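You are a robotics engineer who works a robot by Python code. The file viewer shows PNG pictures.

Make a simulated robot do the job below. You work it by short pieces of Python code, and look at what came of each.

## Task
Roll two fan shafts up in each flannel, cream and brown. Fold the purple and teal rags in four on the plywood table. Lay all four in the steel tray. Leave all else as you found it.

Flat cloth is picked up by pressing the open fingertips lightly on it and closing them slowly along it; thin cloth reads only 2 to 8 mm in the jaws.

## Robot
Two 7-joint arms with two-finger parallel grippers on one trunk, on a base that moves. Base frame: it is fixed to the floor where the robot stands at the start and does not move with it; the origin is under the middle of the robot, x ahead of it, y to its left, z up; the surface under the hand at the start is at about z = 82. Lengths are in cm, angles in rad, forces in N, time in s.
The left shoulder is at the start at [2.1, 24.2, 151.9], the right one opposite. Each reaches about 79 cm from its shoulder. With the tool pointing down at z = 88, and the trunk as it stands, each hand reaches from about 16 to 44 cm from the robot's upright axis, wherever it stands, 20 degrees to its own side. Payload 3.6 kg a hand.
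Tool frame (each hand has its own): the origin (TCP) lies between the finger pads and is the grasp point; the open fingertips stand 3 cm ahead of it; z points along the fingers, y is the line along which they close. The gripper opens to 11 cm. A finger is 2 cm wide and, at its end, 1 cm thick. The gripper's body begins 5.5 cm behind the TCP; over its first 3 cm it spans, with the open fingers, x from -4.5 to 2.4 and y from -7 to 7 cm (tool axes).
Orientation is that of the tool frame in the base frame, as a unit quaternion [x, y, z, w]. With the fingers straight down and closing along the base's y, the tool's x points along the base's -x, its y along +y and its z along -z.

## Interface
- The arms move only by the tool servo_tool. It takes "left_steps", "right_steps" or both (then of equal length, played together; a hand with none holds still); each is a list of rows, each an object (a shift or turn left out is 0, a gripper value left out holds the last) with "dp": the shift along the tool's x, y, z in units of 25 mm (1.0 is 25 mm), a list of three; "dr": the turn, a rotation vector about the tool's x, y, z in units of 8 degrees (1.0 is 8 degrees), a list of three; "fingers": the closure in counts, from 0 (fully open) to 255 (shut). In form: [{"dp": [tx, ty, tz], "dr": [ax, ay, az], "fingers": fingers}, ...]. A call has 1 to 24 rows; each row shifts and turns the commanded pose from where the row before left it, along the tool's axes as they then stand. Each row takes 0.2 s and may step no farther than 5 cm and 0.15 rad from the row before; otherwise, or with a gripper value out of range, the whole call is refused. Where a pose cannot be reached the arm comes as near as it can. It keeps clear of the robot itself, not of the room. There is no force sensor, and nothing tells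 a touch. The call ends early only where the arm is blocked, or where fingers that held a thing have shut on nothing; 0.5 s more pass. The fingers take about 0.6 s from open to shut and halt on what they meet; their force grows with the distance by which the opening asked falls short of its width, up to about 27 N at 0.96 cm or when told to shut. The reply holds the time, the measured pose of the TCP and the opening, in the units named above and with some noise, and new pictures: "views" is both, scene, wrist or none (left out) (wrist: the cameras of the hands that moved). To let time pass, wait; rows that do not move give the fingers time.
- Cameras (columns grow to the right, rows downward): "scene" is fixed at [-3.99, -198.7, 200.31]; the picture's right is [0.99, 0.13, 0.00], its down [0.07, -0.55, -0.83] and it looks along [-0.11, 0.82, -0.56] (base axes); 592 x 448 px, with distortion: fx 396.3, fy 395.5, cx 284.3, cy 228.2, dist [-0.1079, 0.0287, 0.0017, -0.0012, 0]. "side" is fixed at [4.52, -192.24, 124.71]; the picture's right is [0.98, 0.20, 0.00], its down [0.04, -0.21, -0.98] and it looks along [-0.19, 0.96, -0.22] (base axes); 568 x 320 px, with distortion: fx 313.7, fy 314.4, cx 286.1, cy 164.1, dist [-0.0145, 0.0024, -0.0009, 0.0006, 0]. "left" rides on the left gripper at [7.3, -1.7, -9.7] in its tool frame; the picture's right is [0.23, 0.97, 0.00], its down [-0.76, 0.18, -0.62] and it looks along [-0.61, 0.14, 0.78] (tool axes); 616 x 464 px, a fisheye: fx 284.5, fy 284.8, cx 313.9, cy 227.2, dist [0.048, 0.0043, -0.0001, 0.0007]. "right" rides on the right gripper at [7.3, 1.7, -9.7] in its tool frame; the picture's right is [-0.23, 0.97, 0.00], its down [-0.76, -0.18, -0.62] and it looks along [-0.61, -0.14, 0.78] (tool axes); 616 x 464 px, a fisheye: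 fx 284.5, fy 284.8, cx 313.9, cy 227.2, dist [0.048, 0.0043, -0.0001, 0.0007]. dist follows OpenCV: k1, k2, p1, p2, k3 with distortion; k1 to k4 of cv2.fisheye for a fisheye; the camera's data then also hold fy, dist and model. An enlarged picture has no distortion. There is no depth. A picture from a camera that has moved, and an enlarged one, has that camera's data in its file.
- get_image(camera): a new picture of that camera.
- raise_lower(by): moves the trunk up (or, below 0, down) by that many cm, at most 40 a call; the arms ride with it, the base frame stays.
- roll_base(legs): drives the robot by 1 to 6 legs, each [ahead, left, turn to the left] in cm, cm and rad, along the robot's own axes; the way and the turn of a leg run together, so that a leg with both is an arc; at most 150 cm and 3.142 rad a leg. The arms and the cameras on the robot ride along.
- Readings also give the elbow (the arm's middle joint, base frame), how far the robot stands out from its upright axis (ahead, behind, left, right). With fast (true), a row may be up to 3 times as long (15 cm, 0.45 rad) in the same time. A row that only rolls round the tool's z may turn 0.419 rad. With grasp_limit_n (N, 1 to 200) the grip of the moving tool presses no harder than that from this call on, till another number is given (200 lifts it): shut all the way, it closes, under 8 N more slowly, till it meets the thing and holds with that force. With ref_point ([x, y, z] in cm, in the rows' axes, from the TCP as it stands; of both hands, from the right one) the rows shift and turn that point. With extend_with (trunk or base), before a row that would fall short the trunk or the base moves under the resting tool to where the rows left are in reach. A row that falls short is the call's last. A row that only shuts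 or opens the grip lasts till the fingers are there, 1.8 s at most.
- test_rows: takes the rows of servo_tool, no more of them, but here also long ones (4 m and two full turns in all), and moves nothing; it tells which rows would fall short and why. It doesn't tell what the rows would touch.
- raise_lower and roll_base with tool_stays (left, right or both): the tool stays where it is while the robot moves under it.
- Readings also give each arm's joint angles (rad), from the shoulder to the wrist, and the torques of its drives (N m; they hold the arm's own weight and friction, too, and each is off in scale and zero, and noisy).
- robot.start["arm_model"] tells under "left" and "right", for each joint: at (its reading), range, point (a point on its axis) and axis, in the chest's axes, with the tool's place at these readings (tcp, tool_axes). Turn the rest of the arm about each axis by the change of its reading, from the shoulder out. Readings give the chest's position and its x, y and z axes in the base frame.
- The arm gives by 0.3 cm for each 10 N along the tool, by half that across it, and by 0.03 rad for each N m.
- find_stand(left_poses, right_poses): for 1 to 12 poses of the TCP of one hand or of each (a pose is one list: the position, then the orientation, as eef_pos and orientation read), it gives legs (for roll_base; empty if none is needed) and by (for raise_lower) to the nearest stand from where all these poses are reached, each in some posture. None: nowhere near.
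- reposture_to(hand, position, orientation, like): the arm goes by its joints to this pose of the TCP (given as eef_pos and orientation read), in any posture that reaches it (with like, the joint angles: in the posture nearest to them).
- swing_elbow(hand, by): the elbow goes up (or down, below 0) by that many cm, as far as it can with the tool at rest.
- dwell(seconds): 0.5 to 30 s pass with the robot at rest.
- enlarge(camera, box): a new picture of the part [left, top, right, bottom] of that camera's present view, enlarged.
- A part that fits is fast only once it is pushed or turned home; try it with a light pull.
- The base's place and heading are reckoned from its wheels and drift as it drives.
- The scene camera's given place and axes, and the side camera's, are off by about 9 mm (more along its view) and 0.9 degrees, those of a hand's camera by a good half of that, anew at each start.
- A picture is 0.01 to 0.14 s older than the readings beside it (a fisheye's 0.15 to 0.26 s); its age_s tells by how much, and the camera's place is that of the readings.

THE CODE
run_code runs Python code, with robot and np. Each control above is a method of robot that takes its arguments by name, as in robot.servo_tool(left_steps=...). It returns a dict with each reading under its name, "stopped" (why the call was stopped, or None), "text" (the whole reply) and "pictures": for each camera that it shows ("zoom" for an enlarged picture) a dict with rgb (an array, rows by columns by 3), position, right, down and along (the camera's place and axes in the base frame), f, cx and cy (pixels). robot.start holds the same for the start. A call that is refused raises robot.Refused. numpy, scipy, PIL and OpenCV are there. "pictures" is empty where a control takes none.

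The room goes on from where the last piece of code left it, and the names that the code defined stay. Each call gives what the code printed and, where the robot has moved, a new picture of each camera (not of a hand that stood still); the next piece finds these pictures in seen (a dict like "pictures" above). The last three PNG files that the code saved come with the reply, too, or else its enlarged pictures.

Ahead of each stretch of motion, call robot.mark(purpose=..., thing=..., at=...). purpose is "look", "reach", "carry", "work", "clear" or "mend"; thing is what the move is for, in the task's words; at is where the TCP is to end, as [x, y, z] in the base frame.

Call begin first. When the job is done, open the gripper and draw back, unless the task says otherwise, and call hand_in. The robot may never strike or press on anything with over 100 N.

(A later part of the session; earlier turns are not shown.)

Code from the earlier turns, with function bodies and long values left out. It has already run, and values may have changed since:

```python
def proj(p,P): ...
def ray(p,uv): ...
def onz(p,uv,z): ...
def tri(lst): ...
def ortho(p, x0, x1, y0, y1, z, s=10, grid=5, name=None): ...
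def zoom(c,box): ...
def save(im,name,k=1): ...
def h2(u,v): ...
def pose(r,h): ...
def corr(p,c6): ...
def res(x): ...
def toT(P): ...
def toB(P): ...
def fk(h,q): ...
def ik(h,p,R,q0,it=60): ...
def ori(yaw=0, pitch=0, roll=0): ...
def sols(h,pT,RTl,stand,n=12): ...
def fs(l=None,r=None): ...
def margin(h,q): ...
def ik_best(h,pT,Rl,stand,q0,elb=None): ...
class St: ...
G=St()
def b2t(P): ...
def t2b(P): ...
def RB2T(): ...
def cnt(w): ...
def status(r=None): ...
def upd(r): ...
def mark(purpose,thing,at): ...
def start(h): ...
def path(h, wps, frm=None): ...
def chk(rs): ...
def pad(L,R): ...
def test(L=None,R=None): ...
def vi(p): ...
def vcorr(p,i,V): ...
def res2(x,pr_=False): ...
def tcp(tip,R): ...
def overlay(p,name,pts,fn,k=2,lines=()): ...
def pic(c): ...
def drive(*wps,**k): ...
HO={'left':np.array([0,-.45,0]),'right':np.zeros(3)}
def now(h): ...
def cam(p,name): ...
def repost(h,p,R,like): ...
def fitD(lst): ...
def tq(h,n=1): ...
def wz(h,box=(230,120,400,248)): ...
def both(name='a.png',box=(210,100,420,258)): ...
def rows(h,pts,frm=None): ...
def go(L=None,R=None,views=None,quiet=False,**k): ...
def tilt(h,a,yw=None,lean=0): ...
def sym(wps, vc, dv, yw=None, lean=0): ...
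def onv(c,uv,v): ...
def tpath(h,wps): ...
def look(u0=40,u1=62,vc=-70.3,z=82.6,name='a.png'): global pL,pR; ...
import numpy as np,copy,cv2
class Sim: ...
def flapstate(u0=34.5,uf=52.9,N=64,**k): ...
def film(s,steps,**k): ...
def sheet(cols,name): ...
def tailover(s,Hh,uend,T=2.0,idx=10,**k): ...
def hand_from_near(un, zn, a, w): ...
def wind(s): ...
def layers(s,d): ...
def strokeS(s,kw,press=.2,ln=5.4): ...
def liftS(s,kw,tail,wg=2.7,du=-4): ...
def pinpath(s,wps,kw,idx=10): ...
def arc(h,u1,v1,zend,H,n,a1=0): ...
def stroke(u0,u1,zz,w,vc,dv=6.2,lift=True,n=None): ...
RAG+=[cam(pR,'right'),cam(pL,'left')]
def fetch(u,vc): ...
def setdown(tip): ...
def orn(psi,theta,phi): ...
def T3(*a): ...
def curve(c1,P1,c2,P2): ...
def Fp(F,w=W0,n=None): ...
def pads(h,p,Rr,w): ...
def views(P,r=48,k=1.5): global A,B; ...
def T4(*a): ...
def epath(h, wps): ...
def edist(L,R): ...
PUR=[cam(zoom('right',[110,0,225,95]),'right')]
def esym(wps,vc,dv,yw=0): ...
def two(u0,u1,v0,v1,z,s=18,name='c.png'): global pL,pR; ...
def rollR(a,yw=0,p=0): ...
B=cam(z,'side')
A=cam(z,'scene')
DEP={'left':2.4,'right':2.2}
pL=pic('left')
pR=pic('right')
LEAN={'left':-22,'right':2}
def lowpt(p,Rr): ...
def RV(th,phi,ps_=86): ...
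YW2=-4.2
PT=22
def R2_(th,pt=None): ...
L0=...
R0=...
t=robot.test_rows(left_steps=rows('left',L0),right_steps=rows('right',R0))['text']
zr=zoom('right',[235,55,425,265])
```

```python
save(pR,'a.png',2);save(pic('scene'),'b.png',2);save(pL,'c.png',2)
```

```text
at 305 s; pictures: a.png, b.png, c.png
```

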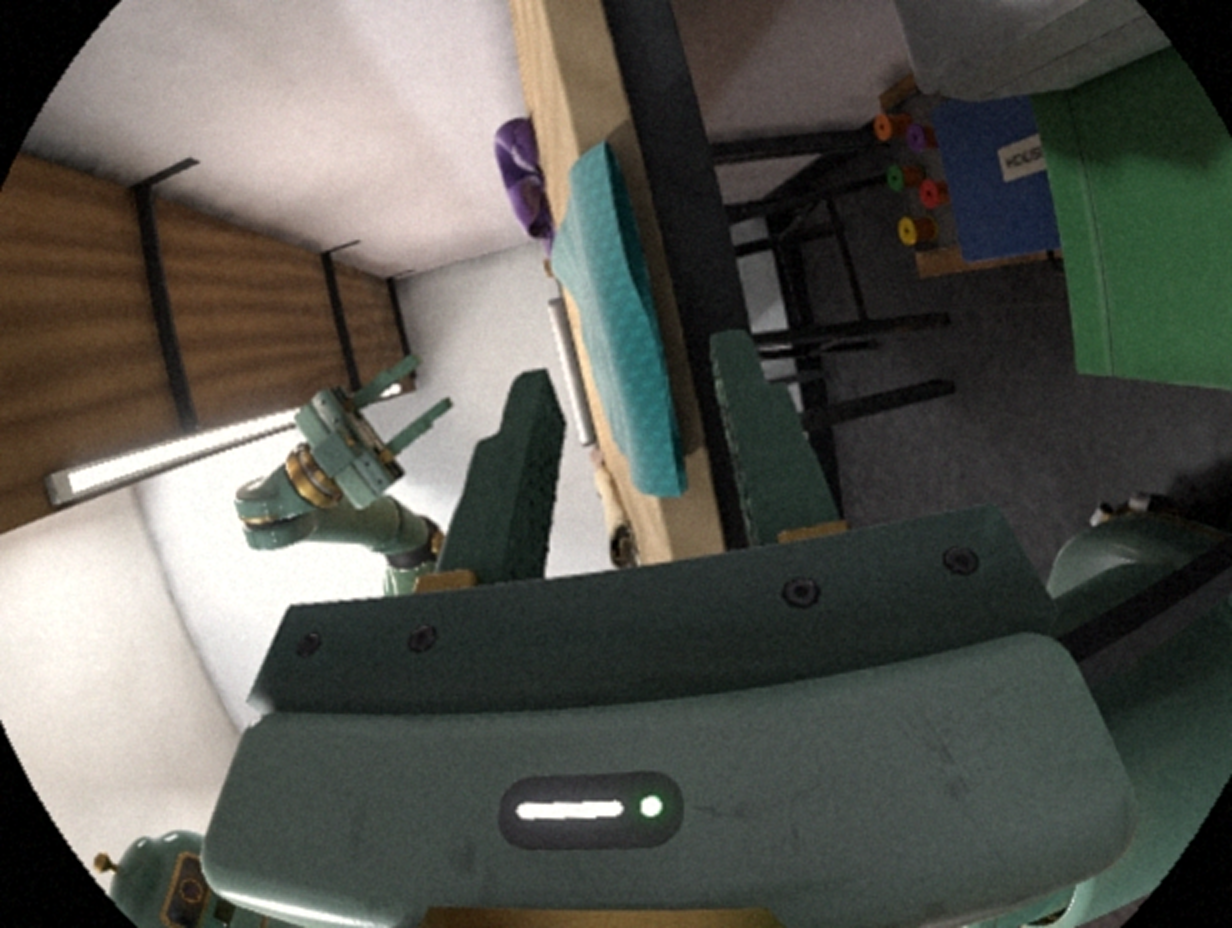

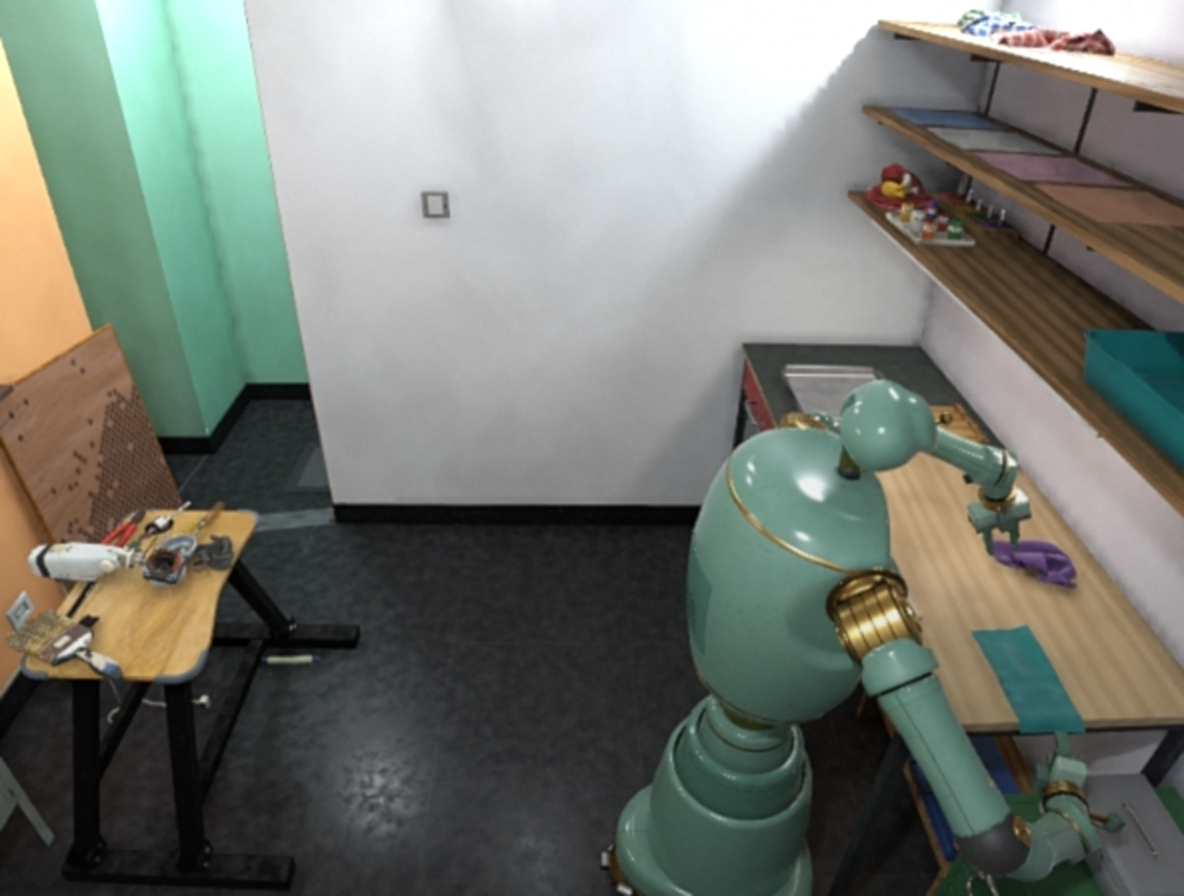

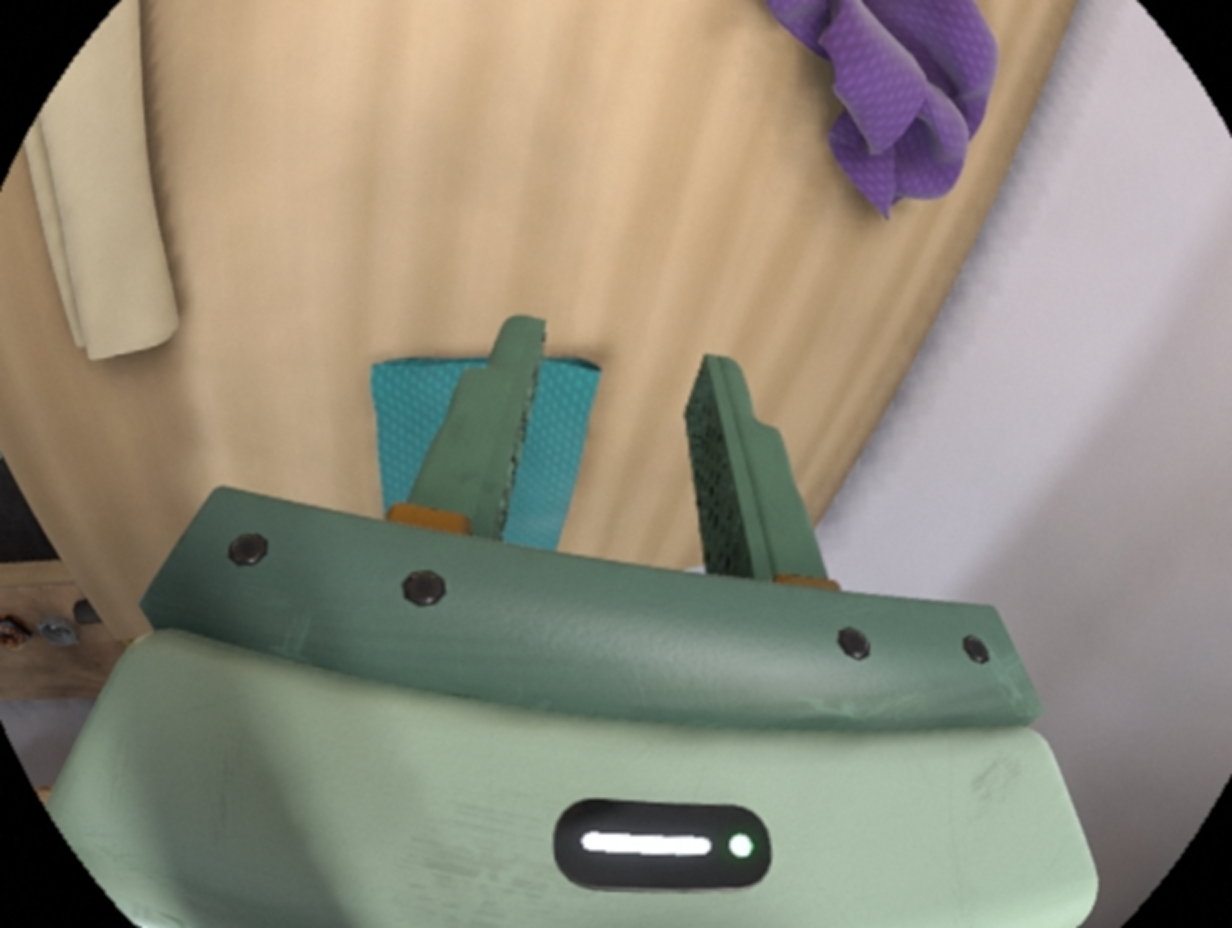

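```python
cR=cam(pR,'right')
def h15(u,v): return ((u-.25)/1.5,(v-.25)/1.5)
for a,b in[((329,429),(683,494)),((636,437),(607,143))]:
    print(tri([(A,h15(*a)),(cR,h2(*b))]))
ln=[(np.array([30.2,-108,81.8]),np.array([93.8,-107.9,81.8])),(np.array([30.2,-108,79.6]),np.array([93.8,-107.9,79.6]))]
p,R=now('right')
im=overlay(pR,'right',[],'a.png',2,lines=ln+pads('right',p,R,4.34))
overlay(A,'scene',[],'b.png',1.5,lines=ln+pads('right',p,R,4.34))
z=zoom('right',[230,50,410,290]);save(z,'c.png',1.5)
```

```text
(array([  52.73, -109.87,   80.86]), [0.11, 0.11])
(array([  65.26, -110.27,   80.96]), [0.12, 0.12])
at 305 s; pictures: a.png, b.png, c.png
```

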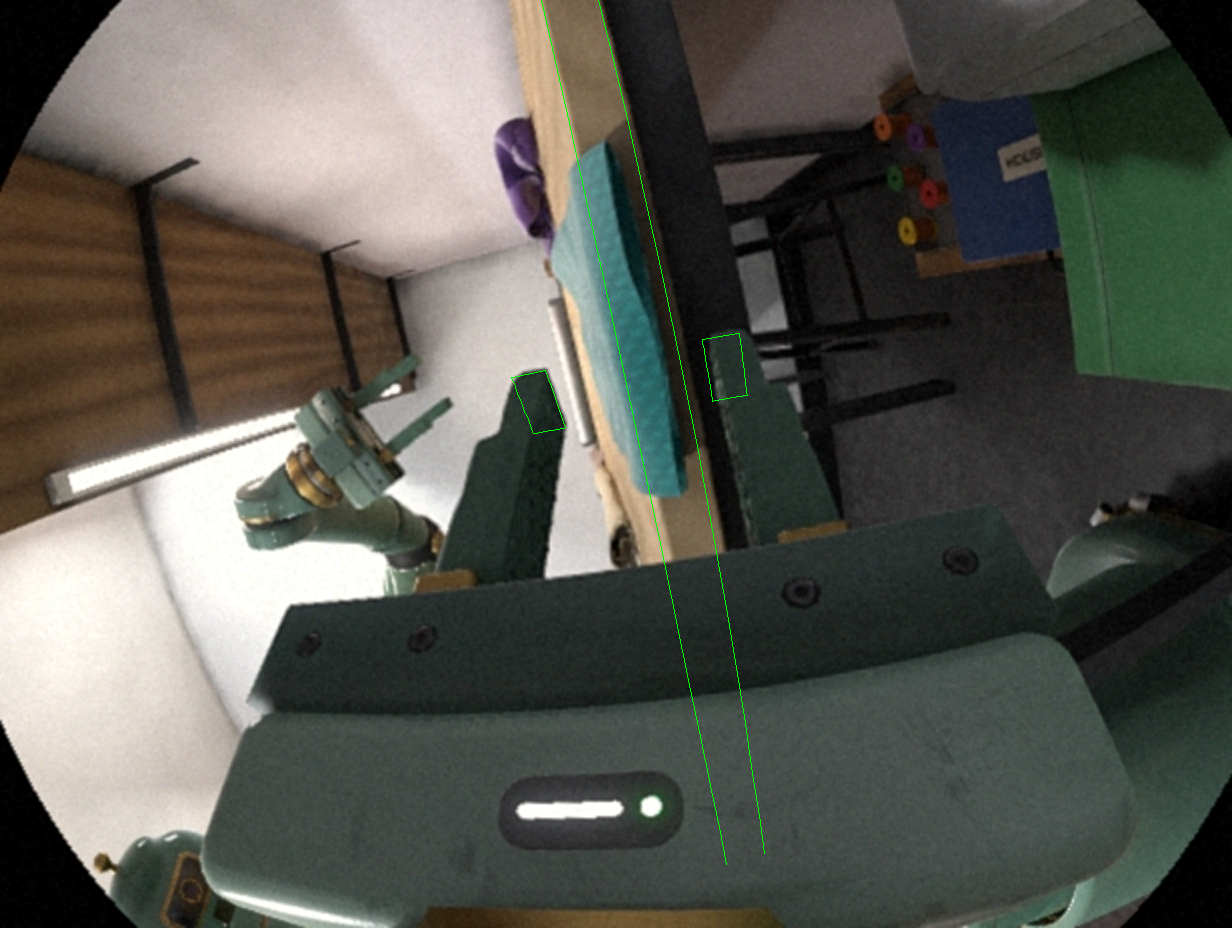

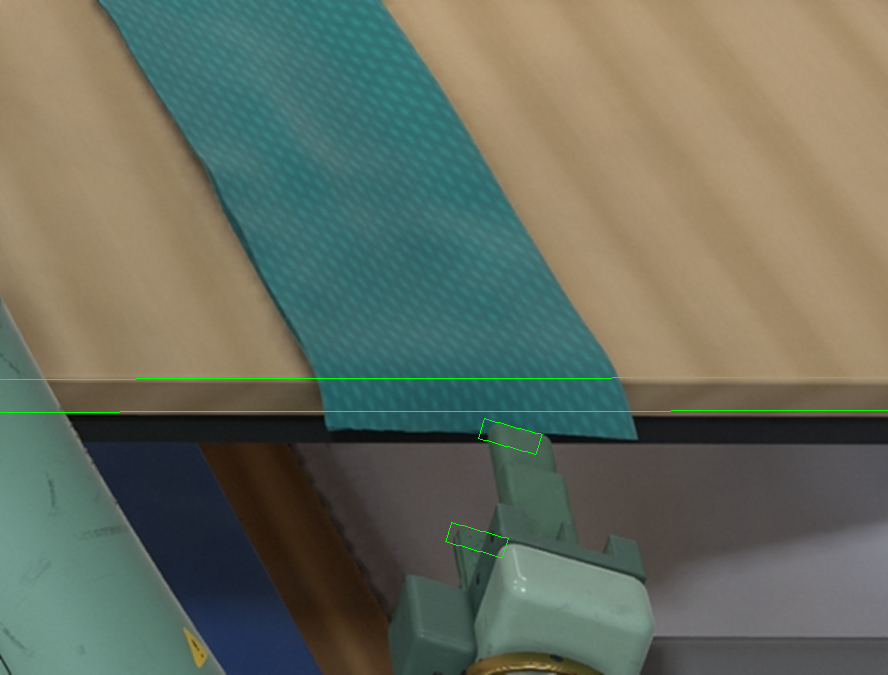

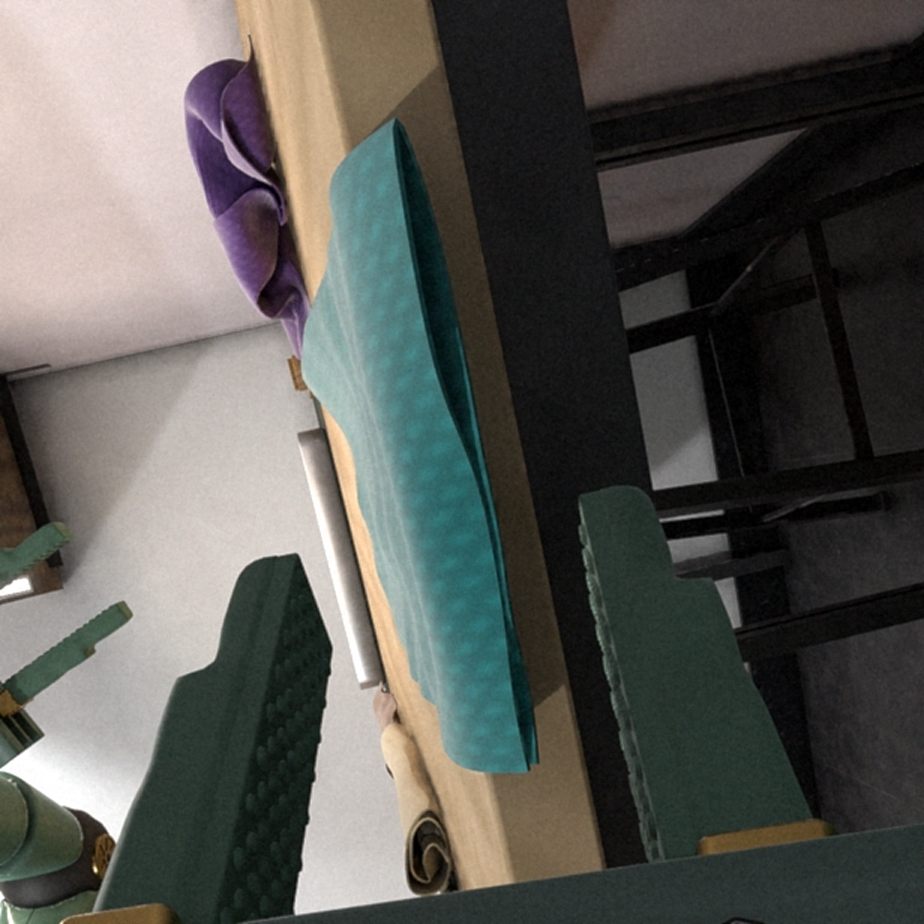

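```python
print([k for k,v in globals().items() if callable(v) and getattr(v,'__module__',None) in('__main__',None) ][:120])
YW2=-1.8;DEP['right']=1.7
P1=tpath('right',[(3,(59.3,-108.65,81.6),R2_(78),4.2)])
def chain(h,P,wps,fn=epath):
    old=G.cmd.get(h);G.cmd[h]=(P[-1][0],P[-1][1])
    try: Q=fn(h,wps)
    finally:
        if old is None: G.cmd.pop(h)
        else: G.cmd[h]=old
    return P+Q
P2=chain('right',P1,[(4,(58.65,-113.2,86.5),R2_(52),None),(4,(58.65,-116.2,91.5),R2_(24),None),(3,(58.65,-110,94),R2_(2),None),(3,(58.65,-103,90),R2_(-20),None),(3,(58.65,-98.5,85),R2_(-38),None)])
test(R=P2)
print([np.round(j['range'],2).tolist() for j in robot.start['arm_model']['right']['joints']] if 'joints' in robot.start['arm_model']['right'] else robot.start['arm_model']['right'])
```

```text
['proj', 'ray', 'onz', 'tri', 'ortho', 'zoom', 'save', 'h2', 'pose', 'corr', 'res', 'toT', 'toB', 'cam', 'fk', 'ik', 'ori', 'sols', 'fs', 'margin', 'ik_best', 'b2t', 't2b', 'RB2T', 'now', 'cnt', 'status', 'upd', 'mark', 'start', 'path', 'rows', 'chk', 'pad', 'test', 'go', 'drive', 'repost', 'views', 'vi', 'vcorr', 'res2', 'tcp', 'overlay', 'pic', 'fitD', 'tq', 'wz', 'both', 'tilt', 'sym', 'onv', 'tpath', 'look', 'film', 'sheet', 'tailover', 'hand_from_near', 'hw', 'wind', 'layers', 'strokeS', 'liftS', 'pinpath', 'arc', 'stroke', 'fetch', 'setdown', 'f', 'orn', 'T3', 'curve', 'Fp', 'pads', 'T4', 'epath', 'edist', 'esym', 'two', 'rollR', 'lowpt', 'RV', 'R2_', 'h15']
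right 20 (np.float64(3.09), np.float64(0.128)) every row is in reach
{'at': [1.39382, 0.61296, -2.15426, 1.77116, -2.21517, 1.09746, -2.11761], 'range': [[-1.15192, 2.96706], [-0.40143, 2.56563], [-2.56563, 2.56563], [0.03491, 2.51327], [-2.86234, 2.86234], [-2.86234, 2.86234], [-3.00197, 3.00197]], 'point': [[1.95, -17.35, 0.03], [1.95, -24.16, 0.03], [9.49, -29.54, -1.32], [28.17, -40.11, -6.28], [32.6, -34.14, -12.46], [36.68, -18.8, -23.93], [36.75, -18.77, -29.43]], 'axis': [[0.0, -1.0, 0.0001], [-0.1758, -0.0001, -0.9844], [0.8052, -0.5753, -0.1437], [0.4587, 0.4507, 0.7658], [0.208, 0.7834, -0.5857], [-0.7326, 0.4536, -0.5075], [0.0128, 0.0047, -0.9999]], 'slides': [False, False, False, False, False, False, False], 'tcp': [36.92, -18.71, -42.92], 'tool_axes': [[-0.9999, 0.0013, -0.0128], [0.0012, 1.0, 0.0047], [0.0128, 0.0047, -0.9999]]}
at 305 s; pictures: scene, side
```

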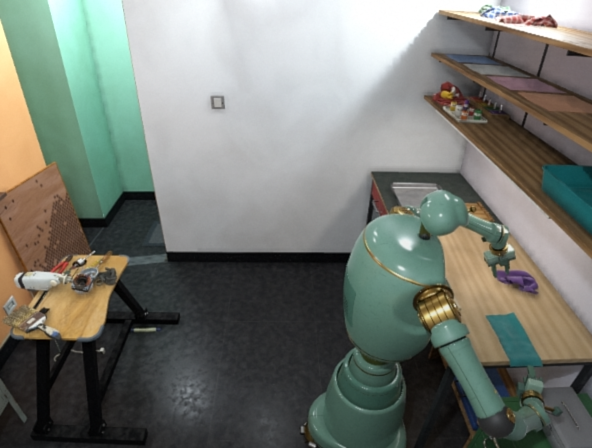

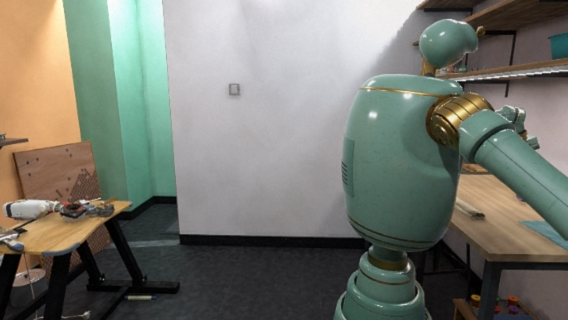

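```python
mark('reach','teal rag',tcp((59.3,-108.62,81.9),R2_(78)))
P=tpath('right',[(3,(59.3,-108.65,81.6),R2_(78),4.2)])
P+=[(tcp((59.3,-108.62,81.9),R2_(78)),R2_(78),1.6),(tcp((59.3,-108.62,81.9),R2_(78)),R2_(78),0)]
r=go(R=P)
status()
z=zoom('right',[230,90,410,290]);save(z,'c.png',1.5)
views((59,-106,82),r=40)
```

```text
right err [-0.05  0.1   0.17] 0.4 w 0.27
left [ 57.73 -76.06  99.59] z [ 0.37  0.   -0.93] y [0.93 0.   0.37] w 3.98 q [ 1.41  0.78 -1.25  1.97  1.69 -1.94  0.18] tq [12.2   0.85  7.03  0.04 -0.58 -0.03  0.01] elb [ 36. -51. 113.]
right [  58.05 -111.21   82.65] z [ 0.4   0.9  -0.19] y [-0.   -0.2  -0.98] w 0.27 q [ 0.83  0.8  -1.27  1.33 -0.35  0.73 -0.83] tq [ 9.72  6.18  4.51  2.02  0.05  0.19 -0.12] elb [  28. -139.  101.]
base [  5.17 -94.57] -0.012 chest [ 10.63 -94.53 119.24] [ 0.98  0.12 -0.14] stopped None t 306.8
at 307 s; pictures: scene, right, side, c.png, a.png, b.png
```

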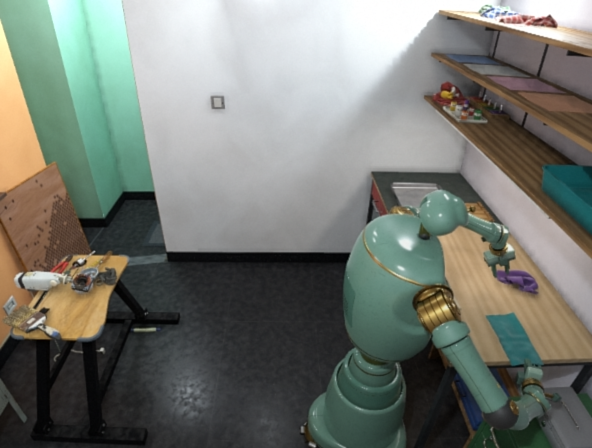

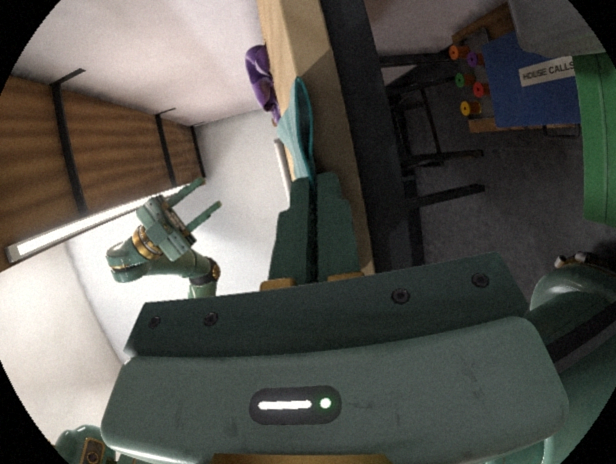

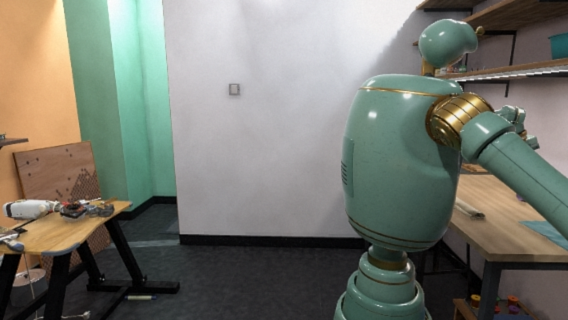

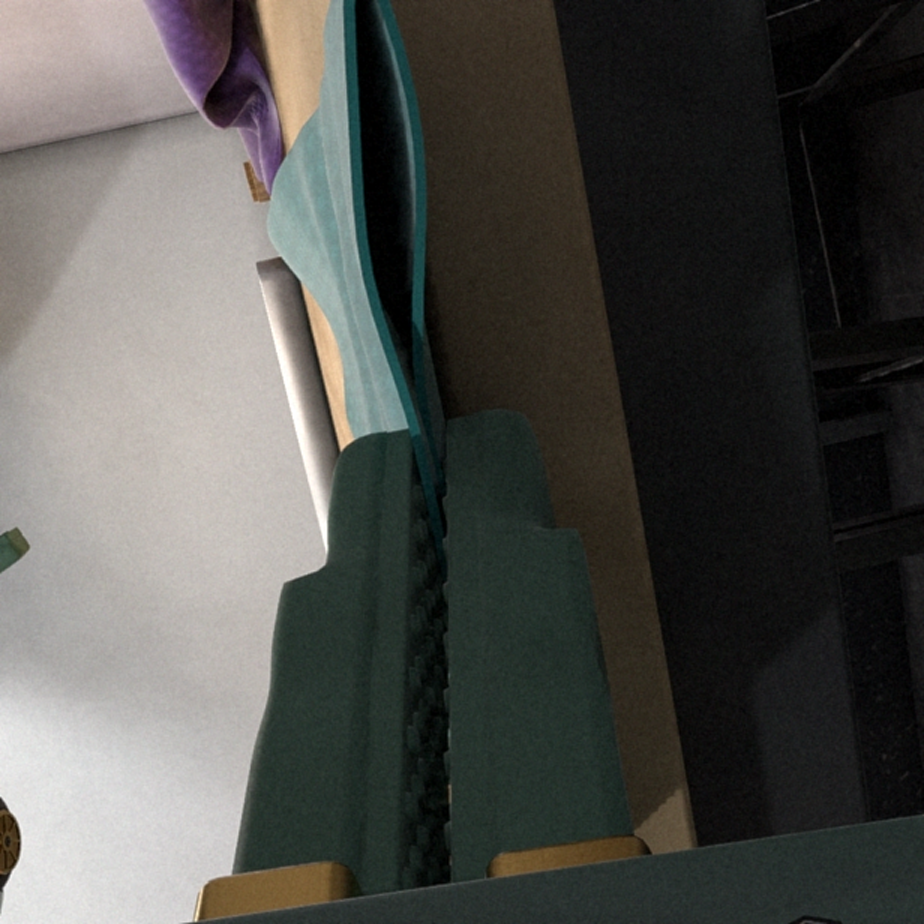

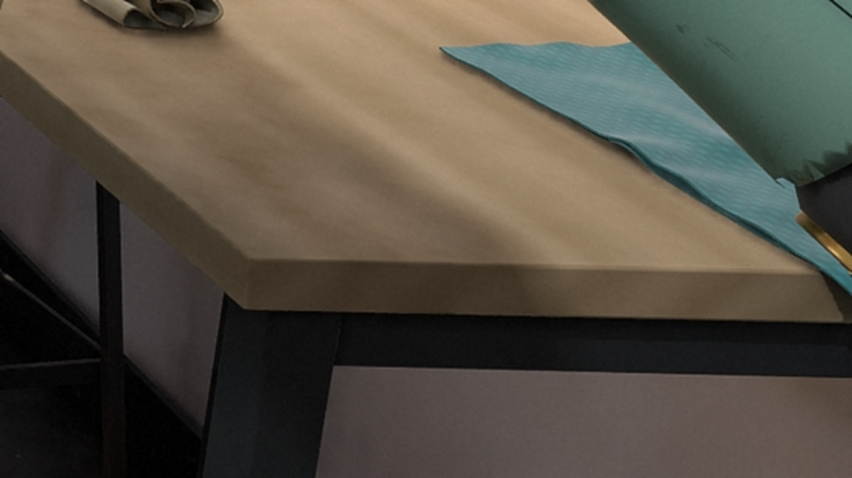

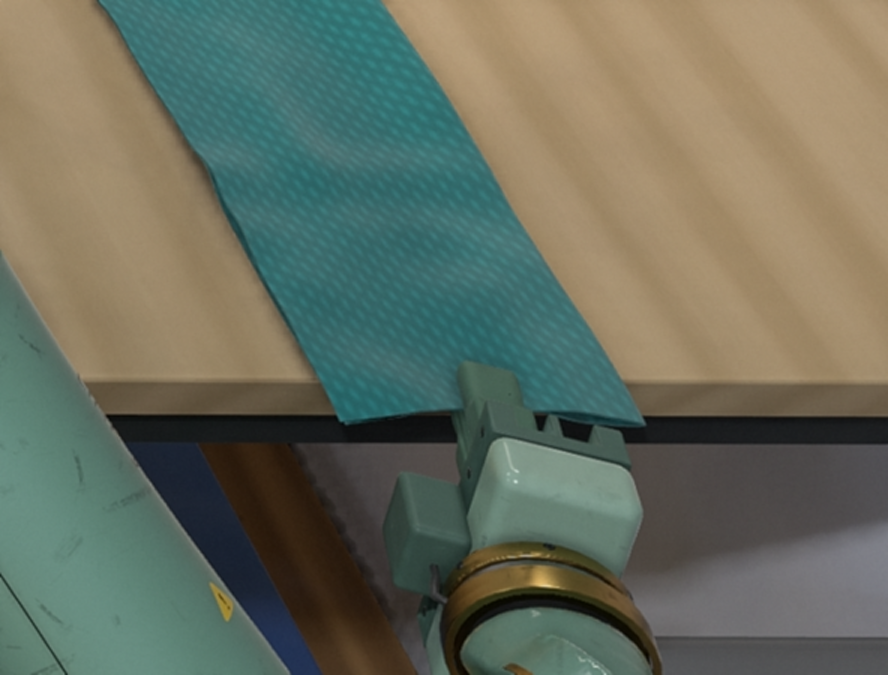

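```python
P=epath('right',[(4,(58.65,-113.0,86.3),R2_(52),None),(5,(58.65,-116.0,91.3),R2_(24),None)])
mark('work','teal rag',P[-1][0])
r=go(R=P)
status()
views((59,-104,86),r=44)
two(46,72,-112,-82,81.9,s=18)
```

```text
right err [0.02 0.02 0.01] 0.1 w 0.27
left [ 57.78 -76.1   99.62] z [ 0.37  0.   -0.93] y [0.93 0.   0.37] w 3.98 q [ 1.41  0.78 -1.25  1.97  1.69 -1.94  0.18] tq [12.22  0.42  6.6   0.1  -0.59 -0.03  0.  ] elb [ 36. -51. 113.]
right [  58.17 -116.45   92.41] z [ 0.39  0.36 -0.85] y [-0.03 -0.91 -0.41] w 0.27 q [ 2.17  0.75 -2.55  1.89 -1.75  0.37  1.15] tq [13.43 -1.29  5.6  -0.97 -0.01 -0.27 -0.04] elb [  35. -139.  127.]
base [  5.18 -94.57] -0.012 chest [ 10.71 -94.57 119.2 ] [ 0.98  0.12 -0.14] stopped None t 309.3
at 309 s; pictures: scene, right, side, a.png, b.png, c.png
```

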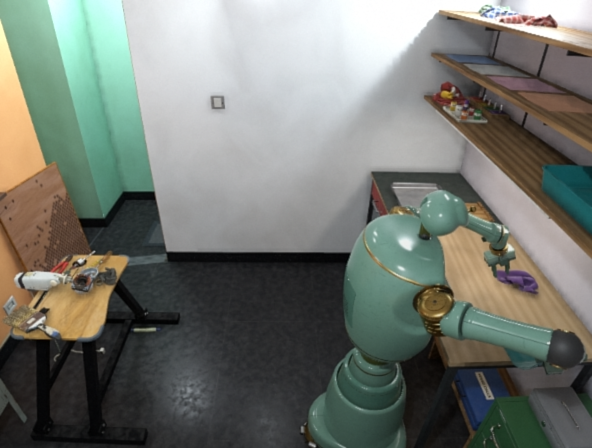

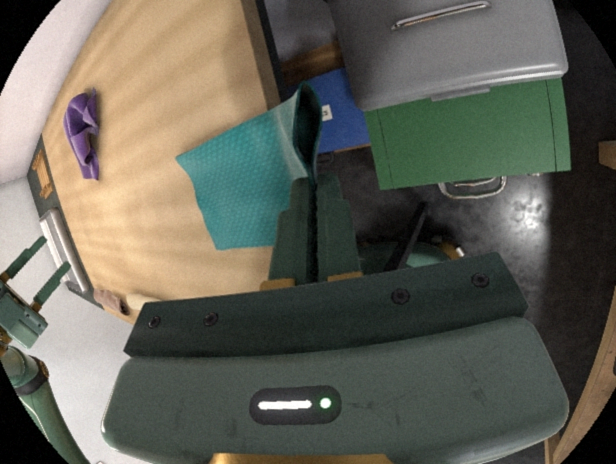

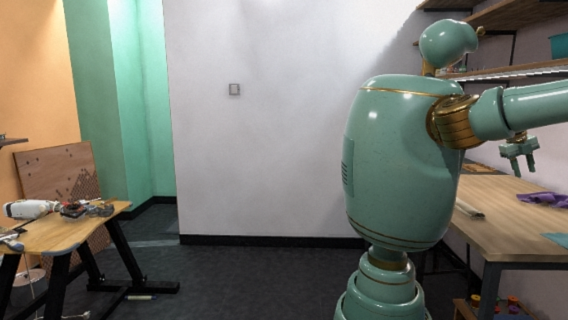

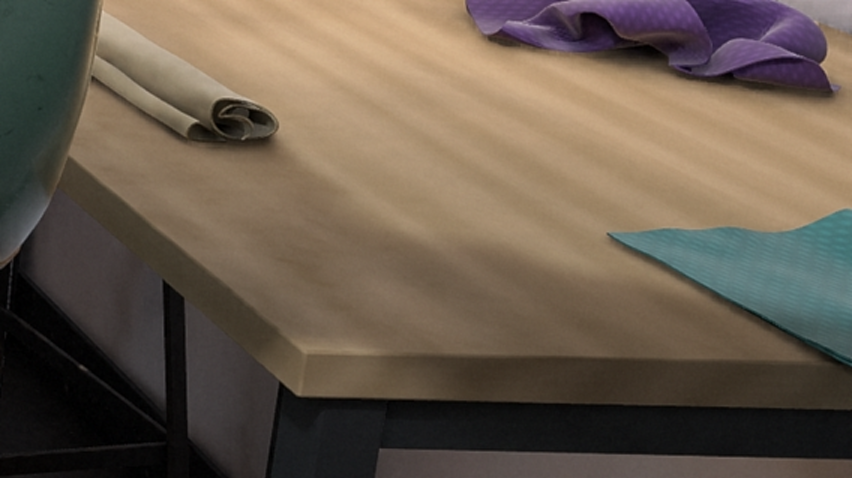

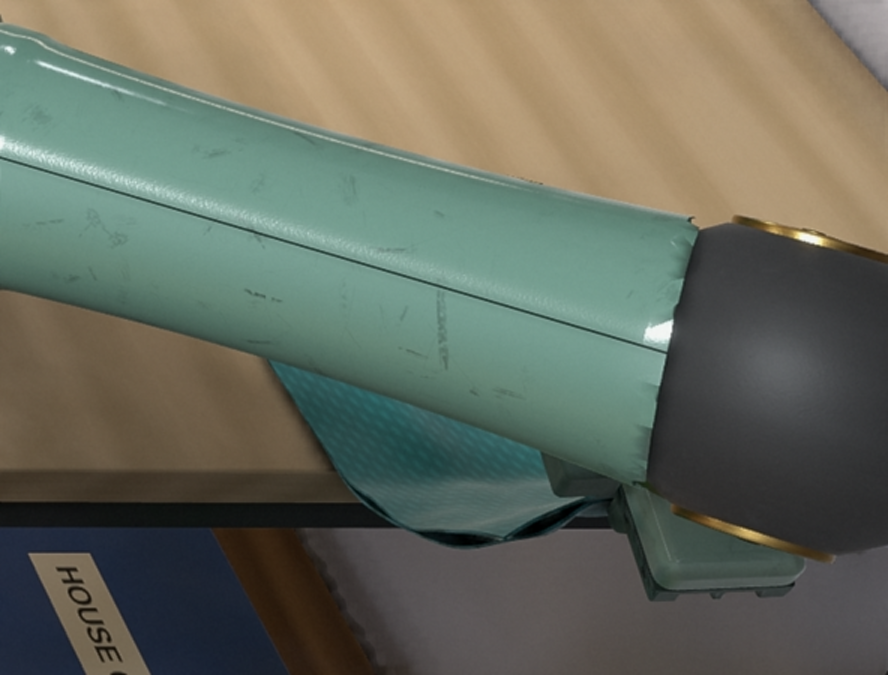

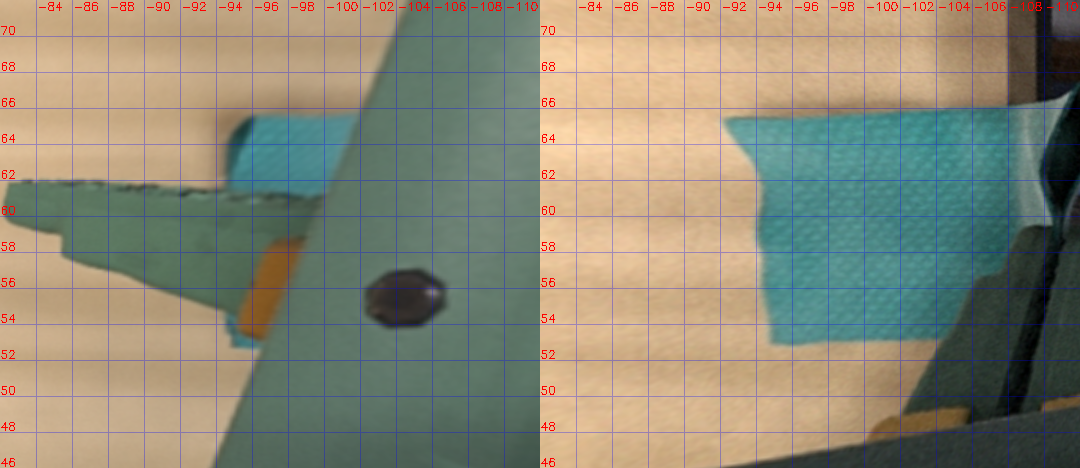

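```python
zl=zoom('left',[370,0,520,125]);ZL1=cam(zl,'left');save(zl,'c.png',2)
views((78,-66,84),r=26,k=2)
print(len(PUR),[np.round(p['position']) for p in PUR],len(RAG))
zr=zoom('right',[30,80,140,190]);ZR1=cam(zr,'right')
```

```text
2 [array([ 46., -49., 124.]), array([ 46., -80., 123.])] 4
at 309 s; pictures: c.png, a.png, b.png
```

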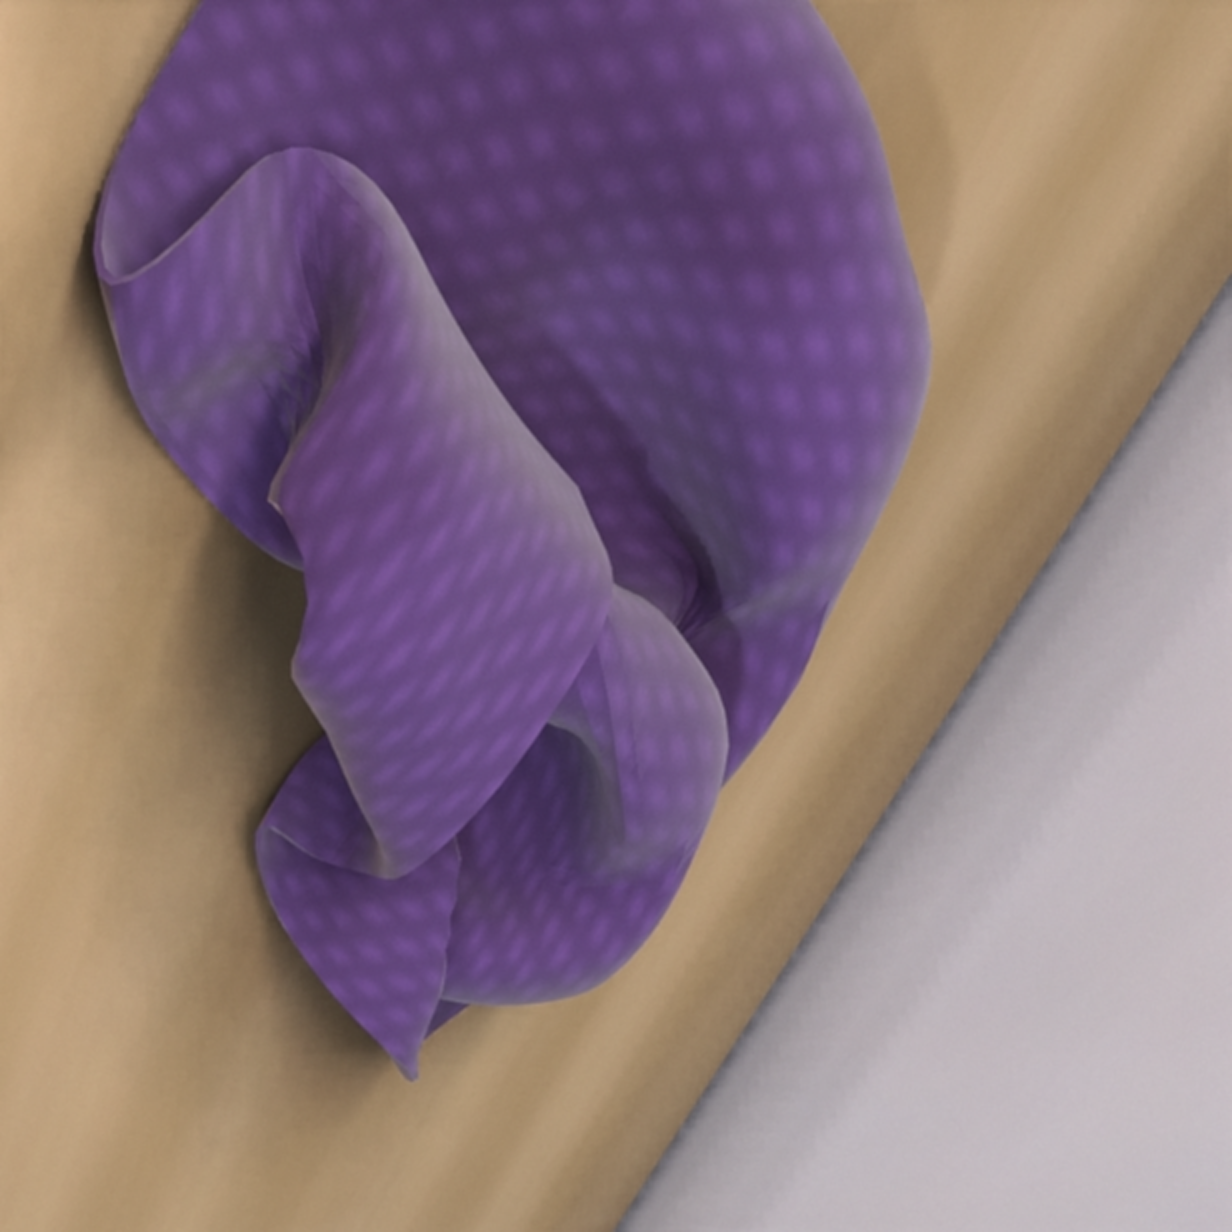

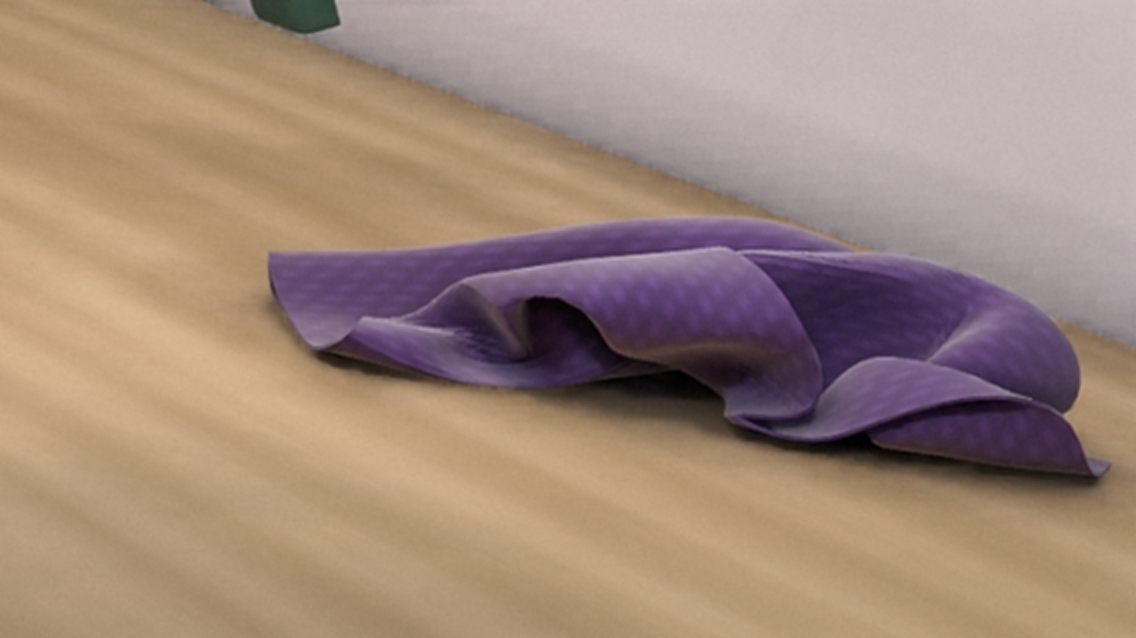

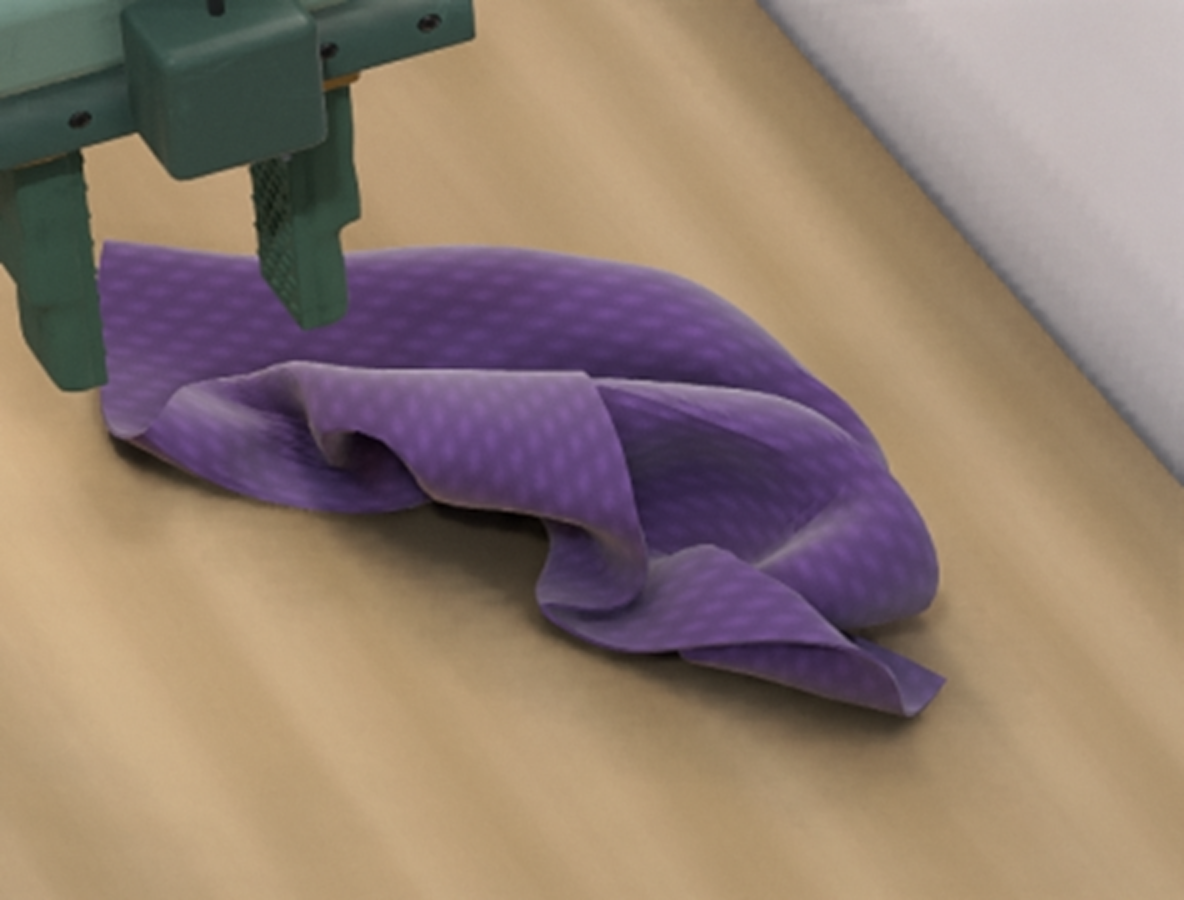

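```python
A1,B1=A,B
print(T3((A,(106,241)),(B,(269,253))),T3((A,(945,681)),(B,(1110,464))),T3((A,(586,373)),(B,(727,248))),T3((A,(125,437)),(B,(318,349))))
save(PUR[0],'a.png',2);save(PUR[1],'b.png',2);save(zr,'c.png',1.3)
```

```text
(array([ 70.46, -57.11,  83.43]), [0.01, 0.01]) (array([ 84.12, -71.87,  82.09]), [0.02, 0.02]) (array([ 77.24, -65.88,  86.51]), [0.12, 0.12]) (array([ 68.31, -63.17,  82.23]), [0.18, 0.18])
at 309 s; pictures: a.png, b.png, c.png
```

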